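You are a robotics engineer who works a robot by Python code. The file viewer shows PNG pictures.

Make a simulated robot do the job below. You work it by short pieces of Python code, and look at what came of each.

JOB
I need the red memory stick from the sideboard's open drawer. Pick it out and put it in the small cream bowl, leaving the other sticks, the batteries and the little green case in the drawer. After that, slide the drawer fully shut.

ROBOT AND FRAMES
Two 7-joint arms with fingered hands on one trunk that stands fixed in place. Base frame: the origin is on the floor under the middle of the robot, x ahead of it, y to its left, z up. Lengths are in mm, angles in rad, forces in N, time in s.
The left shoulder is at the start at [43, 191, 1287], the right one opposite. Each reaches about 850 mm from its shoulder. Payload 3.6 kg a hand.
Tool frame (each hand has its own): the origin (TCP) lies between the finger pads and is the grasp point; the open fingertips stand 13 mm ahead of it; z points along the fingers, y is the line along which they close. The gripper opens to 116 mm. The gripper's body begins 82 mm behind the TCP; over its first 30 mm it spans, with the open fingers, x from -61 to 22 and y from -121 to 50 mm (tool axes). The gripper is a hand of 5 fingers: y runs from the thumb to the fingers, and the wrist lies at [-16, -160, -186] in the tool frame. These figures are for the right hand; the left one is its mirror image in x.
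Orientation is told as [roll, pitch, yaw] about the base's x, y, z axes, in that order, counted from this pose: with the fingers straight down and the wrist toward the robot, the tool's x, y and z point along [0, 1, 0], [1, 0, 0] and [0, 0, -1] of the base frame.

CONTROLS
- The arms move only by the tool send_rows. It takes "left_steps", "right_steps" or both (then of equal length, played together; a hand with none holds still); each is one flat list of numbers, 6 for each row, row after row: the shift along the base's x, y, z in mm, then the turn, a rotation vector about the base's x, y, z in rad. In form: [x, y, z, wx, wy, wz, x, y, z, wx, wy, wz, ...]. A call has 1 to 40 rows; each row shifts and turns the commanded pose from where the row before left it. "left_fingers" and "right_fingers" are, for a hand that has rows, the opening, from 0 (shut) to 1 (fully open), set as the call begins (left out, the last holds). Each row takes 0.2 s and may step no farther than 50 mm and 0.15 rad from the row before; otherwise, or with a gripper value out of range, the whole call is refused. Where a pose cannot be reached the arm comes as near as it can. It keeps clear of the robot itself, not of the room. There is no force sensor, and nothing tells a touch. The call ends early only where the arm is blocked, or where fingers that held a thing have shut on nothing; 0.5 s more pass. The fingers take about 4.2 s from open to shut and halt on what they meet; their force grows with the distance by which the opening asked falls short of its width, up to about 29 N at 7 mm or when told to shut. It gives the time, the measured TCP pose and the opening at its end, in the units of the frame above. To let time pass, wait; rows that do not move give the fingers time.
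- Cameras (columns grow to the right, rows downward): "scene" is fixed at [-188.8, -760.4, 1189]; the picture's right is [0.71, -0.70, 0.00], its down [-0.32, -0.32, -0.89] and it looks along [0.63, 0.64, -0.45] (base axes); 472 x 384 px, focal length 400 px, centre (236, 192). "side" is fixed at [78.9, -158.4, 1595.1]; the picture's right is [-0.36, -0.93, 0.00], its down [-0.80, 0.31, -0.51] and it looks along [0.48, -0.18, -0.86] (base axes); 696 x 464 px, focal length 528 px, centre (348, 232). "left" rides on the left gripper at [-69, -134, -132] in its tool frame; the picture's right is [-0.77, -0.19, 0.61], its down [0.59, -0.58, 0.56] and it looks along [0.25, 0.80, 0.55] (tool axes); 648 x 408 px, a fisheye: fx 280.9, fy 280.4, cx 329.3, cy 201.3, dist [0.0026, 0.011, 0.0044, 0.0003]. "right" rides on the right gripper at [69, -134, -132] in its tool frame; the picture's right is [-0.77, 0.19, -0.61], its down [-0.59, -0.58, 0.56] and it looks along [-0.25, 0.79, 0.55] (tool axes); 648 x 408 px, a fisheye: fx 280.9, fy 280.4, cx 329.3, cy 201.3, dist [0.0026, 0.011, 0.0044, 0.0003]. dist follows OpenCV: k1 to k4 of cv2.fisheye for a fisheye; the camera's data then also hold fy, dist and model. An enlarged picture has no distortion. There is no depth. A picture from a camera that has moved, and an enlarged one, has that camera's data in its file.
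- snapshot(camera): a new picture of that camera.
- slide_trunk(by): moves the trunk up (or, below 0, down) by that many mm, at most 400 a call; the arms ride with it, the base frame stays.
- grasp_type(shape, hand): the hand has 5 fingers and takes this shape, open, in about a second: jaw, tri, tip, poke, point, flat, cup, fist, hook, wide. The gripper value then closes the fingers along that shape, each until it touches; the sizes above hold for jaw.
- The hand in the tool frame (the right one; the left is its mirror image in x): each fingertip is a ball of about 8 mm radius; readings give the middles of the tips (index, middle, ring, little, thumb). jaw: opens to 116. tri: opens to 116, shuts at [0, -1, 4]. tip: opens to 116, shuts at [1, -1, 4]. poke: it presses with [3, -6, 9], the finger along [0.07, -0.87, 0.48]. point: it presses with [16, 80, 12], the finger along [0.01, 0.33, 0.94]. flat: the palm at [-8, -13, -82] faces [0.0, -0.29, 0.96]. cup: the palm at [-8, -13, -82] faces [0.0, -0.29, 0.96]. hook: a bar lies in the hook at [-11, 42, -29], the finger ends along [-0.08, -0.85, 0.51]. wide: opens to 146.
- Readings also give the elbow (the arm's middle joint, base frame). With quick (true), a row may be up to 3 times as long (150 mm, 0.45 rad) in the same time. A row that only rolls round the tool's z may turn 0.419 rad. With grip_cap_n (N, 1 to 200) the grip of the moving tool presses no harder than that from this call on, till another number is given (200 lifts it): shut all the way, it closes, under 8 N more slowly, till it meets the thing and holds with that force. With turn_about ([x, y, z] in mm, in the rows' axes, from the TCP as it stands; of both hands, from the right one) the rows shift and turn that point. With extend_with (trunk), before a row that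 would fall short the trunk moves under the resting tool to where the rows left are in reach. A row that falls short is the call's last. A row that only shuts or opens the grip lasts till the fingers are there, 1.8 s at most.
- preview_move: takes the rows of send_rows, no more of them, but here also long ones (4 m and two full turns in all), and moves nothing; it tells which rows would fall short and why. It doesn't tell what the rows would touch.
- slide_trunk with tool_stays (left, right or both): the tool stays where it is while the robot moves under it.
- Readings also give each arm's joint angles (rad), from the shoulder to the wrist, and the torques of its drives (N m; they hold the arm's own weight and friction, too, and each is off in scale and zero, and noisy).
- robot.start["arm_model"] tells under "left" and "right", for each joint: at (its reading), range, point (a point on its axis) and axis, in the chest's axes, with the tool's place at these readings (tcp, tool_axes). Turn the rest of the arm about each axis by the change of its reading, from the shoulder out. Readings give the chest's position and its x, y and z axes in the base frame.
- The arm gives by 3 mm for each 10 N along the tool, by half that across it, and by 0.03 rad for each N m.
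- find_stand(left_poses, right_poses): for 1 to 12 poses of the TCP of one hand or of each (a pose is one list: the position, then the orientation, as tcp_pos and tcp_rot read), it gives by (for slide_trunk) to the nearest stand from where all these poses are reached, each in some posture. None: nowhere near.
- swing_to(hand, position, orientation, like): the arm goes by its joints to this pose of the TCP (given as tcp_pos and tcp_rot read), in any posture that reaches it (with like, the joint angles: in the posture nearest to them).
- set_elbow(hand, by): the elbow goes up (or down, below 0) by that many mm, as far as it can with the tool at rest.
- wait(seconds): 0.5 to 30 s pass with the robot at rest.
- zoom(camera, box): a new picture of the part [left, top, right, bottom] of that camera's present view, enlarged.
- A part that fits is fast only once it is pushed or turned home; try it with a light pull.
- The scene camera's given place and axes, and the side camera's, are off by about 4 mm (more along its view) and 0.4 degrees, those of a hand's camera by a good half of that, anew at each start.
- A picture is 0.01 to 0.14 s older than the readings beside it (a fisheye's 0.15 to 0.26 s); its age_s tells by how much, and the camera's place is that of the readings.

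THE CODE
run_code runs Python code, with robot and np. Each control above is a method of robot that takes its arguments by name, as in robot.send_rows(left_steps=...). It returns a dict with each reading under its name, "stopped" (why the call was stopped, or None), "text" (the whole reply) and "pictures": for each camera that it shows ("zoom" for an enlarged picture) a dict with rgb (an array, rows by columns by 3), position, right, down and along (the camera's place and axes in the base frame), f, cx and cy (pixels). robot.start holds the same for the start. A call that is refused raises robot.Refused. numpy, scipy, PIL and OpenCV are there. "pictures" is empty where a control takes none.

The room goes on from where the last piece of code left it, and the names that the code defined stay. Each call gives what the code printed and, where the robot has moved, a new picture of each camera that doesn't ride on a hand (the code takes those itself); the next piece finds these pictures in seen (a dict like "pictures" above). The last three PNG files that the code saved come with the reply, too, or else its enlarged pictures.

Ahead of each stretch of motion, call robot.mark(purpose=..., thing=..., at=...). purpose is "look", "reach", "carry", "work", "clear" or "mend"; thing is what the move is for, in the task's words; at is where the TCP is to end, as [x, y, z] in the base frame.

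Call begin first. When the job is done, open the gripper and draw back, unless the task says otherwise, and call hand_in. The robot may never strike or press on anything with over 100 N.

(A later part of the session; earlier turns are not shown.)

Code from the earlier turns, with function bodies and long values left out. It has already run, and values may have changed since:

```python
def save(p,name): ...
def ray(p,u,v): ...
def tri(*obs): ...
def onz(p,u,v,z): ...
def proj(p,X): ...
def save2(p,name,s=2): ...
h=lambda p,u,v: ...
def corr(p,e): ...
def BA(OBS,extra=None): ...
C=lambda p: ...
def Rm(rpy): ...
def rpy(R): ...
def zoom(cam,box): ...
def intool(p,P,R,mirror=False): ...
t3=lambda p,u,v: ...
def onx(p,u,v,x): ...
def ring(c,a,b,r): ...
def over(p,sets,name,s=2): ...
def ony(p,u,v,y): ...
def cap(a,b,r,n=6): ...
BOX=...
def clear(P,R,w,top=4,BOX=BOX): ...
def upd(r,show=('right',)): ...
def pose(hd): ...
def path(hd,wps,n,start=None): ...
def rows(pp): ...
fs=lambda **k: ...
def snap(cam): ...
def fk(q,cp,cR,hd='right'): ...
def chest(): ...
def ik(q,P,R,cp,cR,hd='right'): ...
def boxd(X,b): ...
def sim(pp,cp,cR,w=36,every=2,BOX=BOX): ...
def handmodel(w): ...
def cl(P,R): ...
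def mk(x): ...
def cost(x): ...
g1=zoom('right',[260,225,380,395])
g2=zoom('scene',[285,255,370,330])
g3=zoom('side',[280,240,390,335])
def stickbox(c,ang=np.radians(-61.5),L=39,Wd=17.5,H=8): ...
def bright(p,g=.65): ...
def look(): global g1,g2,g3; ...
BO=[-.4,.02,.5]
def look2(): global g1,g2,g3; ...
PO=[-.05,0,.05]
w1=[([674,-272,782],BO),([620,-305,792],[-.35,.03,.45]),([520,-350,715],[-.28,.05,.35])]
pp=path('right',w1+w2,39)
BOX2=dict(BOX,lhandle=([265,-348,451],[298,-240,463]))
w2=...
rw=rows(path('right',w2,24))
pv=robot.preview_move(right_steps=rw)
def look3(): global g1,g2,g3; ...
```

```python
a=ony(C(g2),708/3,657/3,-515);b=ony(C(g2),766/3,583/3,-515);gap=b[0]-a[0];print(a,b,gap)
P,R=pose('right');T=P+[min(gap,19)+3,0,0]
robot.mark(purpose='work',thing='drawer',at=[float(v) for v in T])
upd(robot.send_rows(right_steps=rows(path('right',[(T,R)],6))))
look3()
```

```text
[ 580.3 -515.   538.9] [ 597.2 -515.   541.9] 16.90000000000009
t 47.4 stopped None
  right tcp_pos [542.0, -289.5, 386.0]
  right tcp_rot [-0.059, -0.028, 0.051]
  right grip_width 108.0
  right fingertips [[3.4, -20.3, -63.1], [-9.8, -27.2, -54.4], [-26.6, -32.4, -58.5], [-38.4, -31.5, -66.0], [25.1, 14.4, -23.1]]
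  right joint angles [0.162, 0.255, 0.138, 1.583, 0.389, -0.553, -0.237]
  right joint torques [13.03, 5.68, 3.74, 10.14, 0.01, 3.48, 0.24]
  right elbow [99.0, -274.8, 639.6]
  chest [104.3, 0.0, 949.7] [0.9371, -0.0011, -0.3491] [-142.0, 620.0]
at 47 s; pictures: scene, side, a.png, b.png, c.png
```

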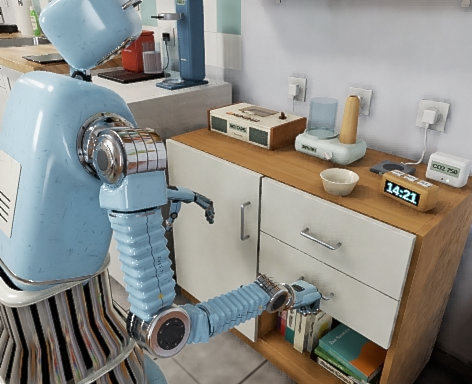

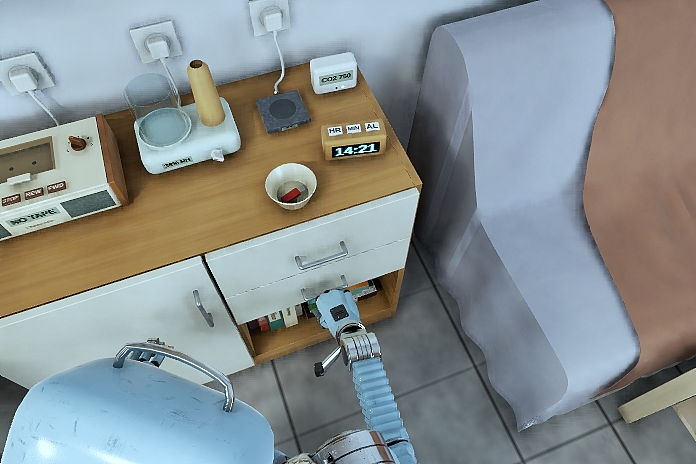

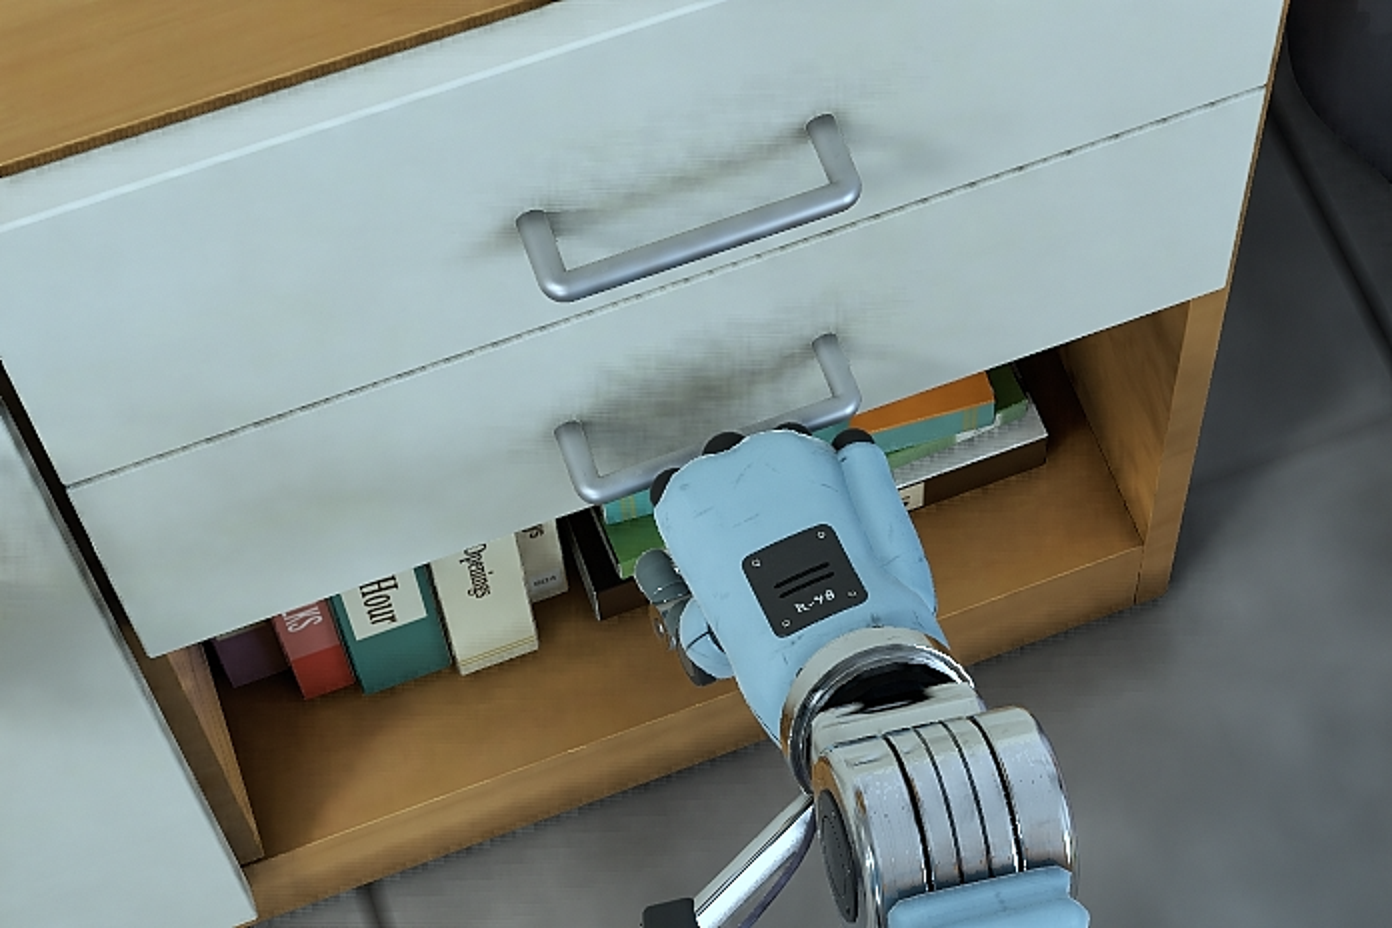

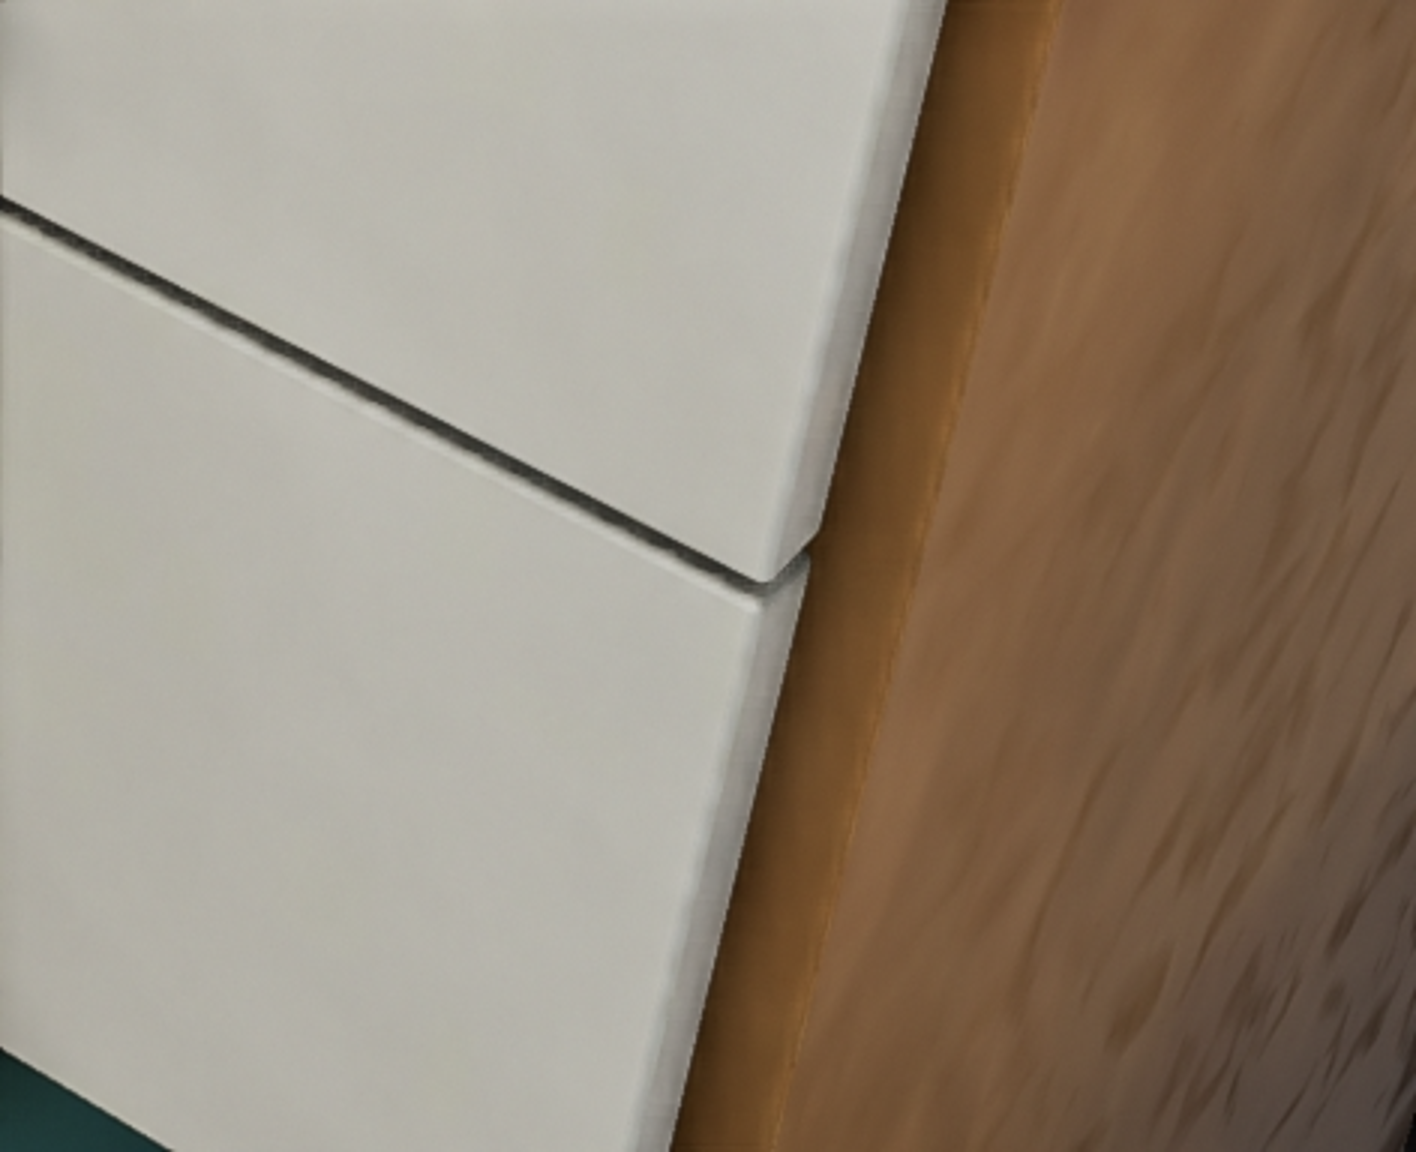

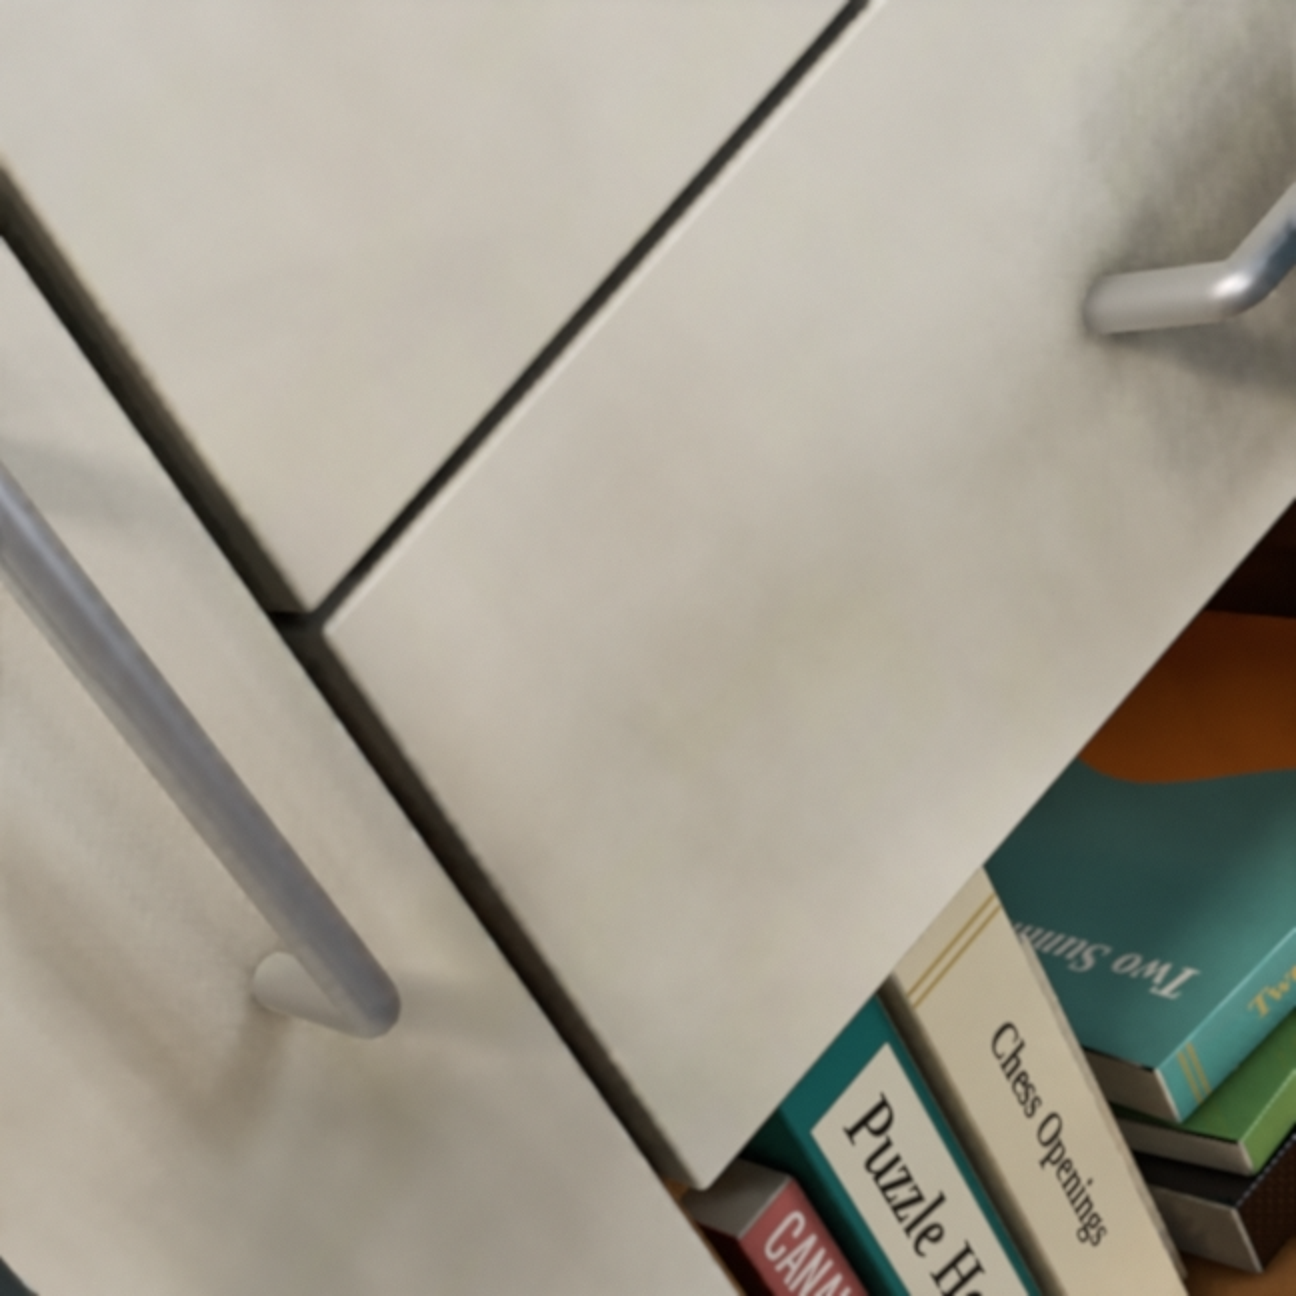

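```python
robot.mark(purpose='clear',thing='drawer',at=[380,-305,440])
upd(robot.send_rows(right_steps=rows(path('right',[([515,-290,390],PO),([380,-305,440],PO)],9))))
upd(robot.grasp_type(shape='jaw',hand='right'),('right','left'))
save2(zoom('scene',[365,265,425,335]),'a.png',2);save2(zoom('side',[195,140,435,345]),'b.png')
```

```text
t 49.6 stopped None
  right tcp_pos [385.5, -307.4, 443.3]
  right tcp_rot [-0.039, 0.032, 0.052]
  right grip_width 108.0
  right fingertips [[3.4, -20.3, -63.1], [-13.9, -27.2, -52.9], [-26.0, -32.2, -59.9], [-38.4, -31.5, -66.0], [26.1, 15.3, -21.9]]
  right joint angles [-0.312, 0.298, 0.173, 2.07, 0.515, -0.642, -0.23]
  right joint torques [-2.25, 4.24, 2.77, 7.03, 0.23, 1.17, 0.09]
  right elbow [-49.6, -287.9, 696.3]
  chest [105.0, -0.0, 949.9] [0.9368, -0.0001, -0.3499] [-142.0, 620.0]
t 50.5 stopped None
  right tcp_pos [385.9, -307.3, 443.0]
  right tcp_rot [-0.039, 0.034, 0.052]
  right grip_width 101.1
  right fingertips [[10.7, 60.3, 3.1], [-11.4, 61.2, 6.3], [-28.9, 60.5, 2.1], [-44.5, 55.1, -12.3], [5.7, -64.4, 5.5]]
  right joint angles [-0.311, 0.3, 0.173, 2.068, 0.517, -0.644, -0.23]
  right joint torques [-2.53, 3.99, 2.7, 7.22, 0.13, 1.4, 0.02]
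  right elbow [-47.4, -287.1, 696.4]
  left tcp_pos [454.2, 86.4, 555.1]
  left tcp_rot [0.0, 0.004, -0.353]
  left grip_width 115.9
  left fingertips [[-9.5, 65.8, 4.7], [10.9, 65.5, 5.2], [27.6, 65.9, 0.3], [44.0, 66.1, -19.4], [-0.3, -67.1, 4.6]]
  left joint angles [0.112, 0.449, -0.375, 2.391, 0.079, -1.162, 0.304]
  left joint torques [3.86, 1.54, 2.75, 6.96, -0.34, 1.37, -0.02]
  left elbow [83.8, 317.2, 658.5]
  chest [105.1, 0.1, 949.9] [0.9368, 0.0001, -0.3499] [-142.0, 620.0]
at 51 s; pictures: scene, side, a.png, b.png
```

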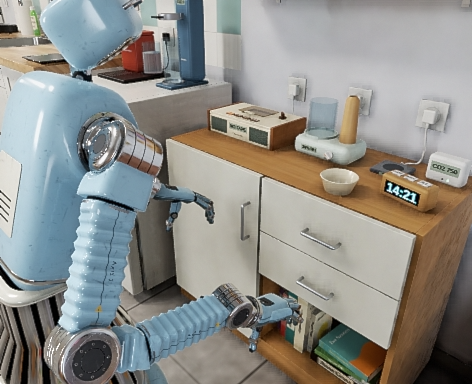

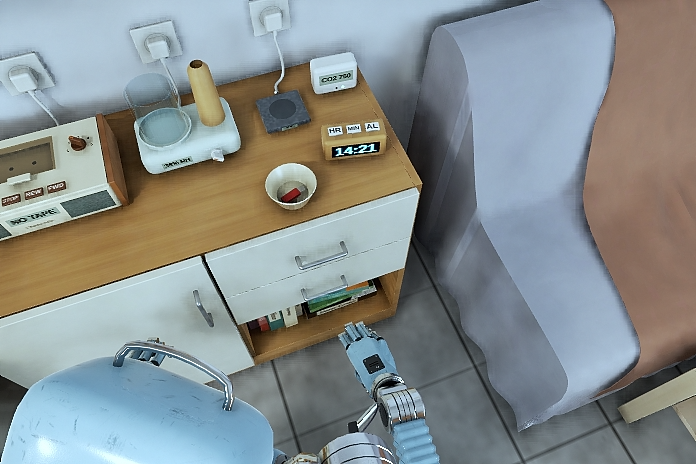

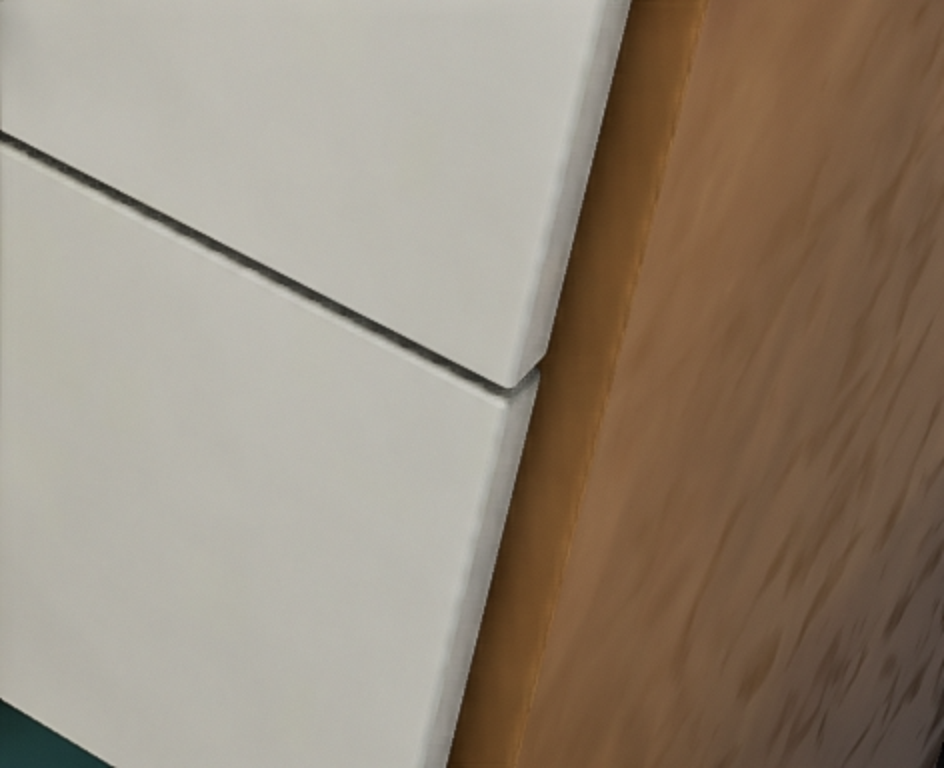

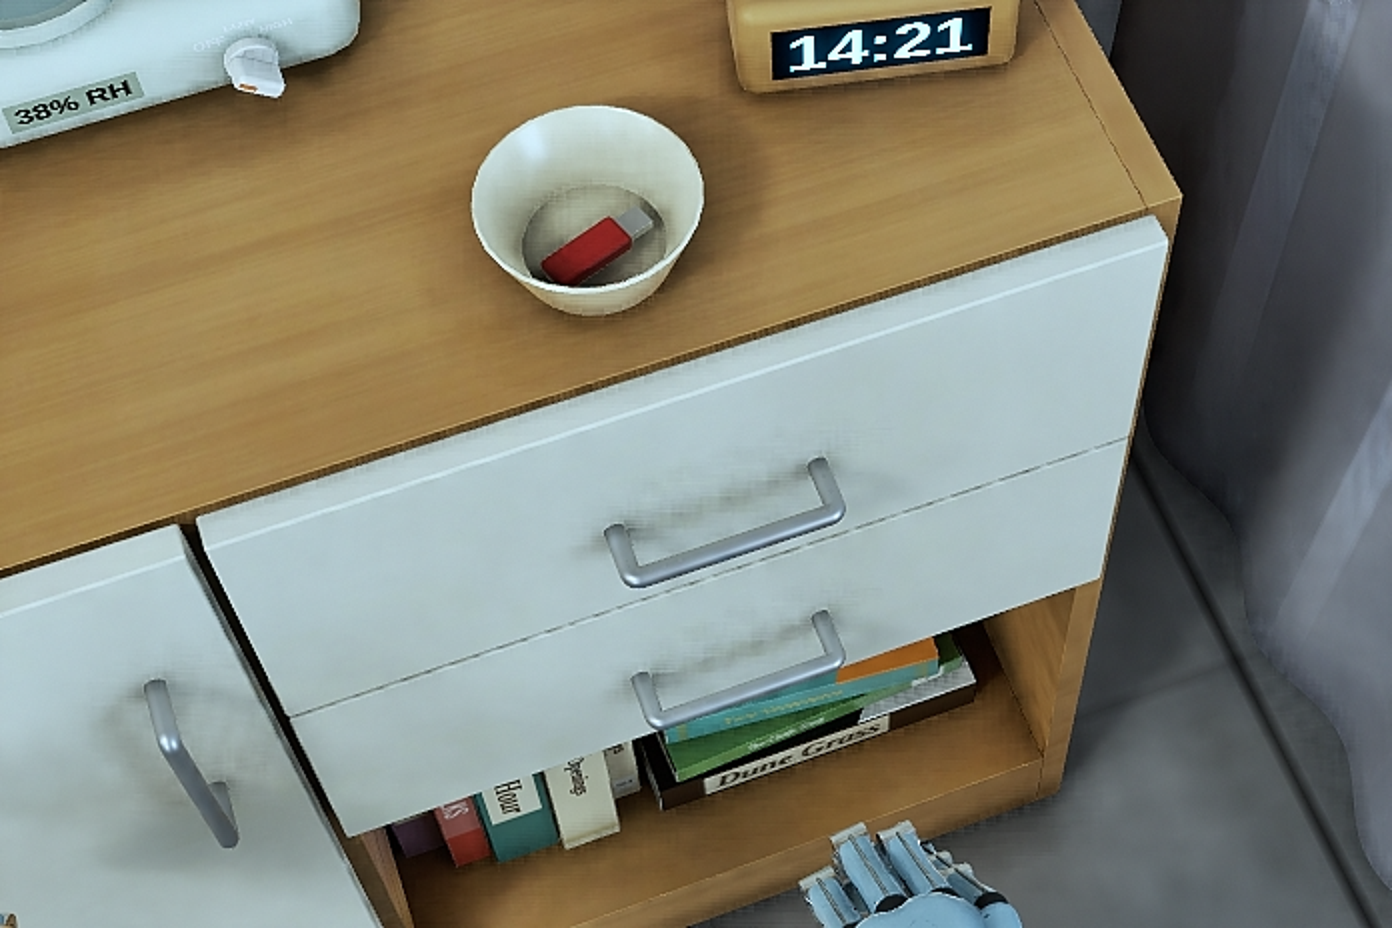

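Request:
hand_in()

```text
Handed in.
```

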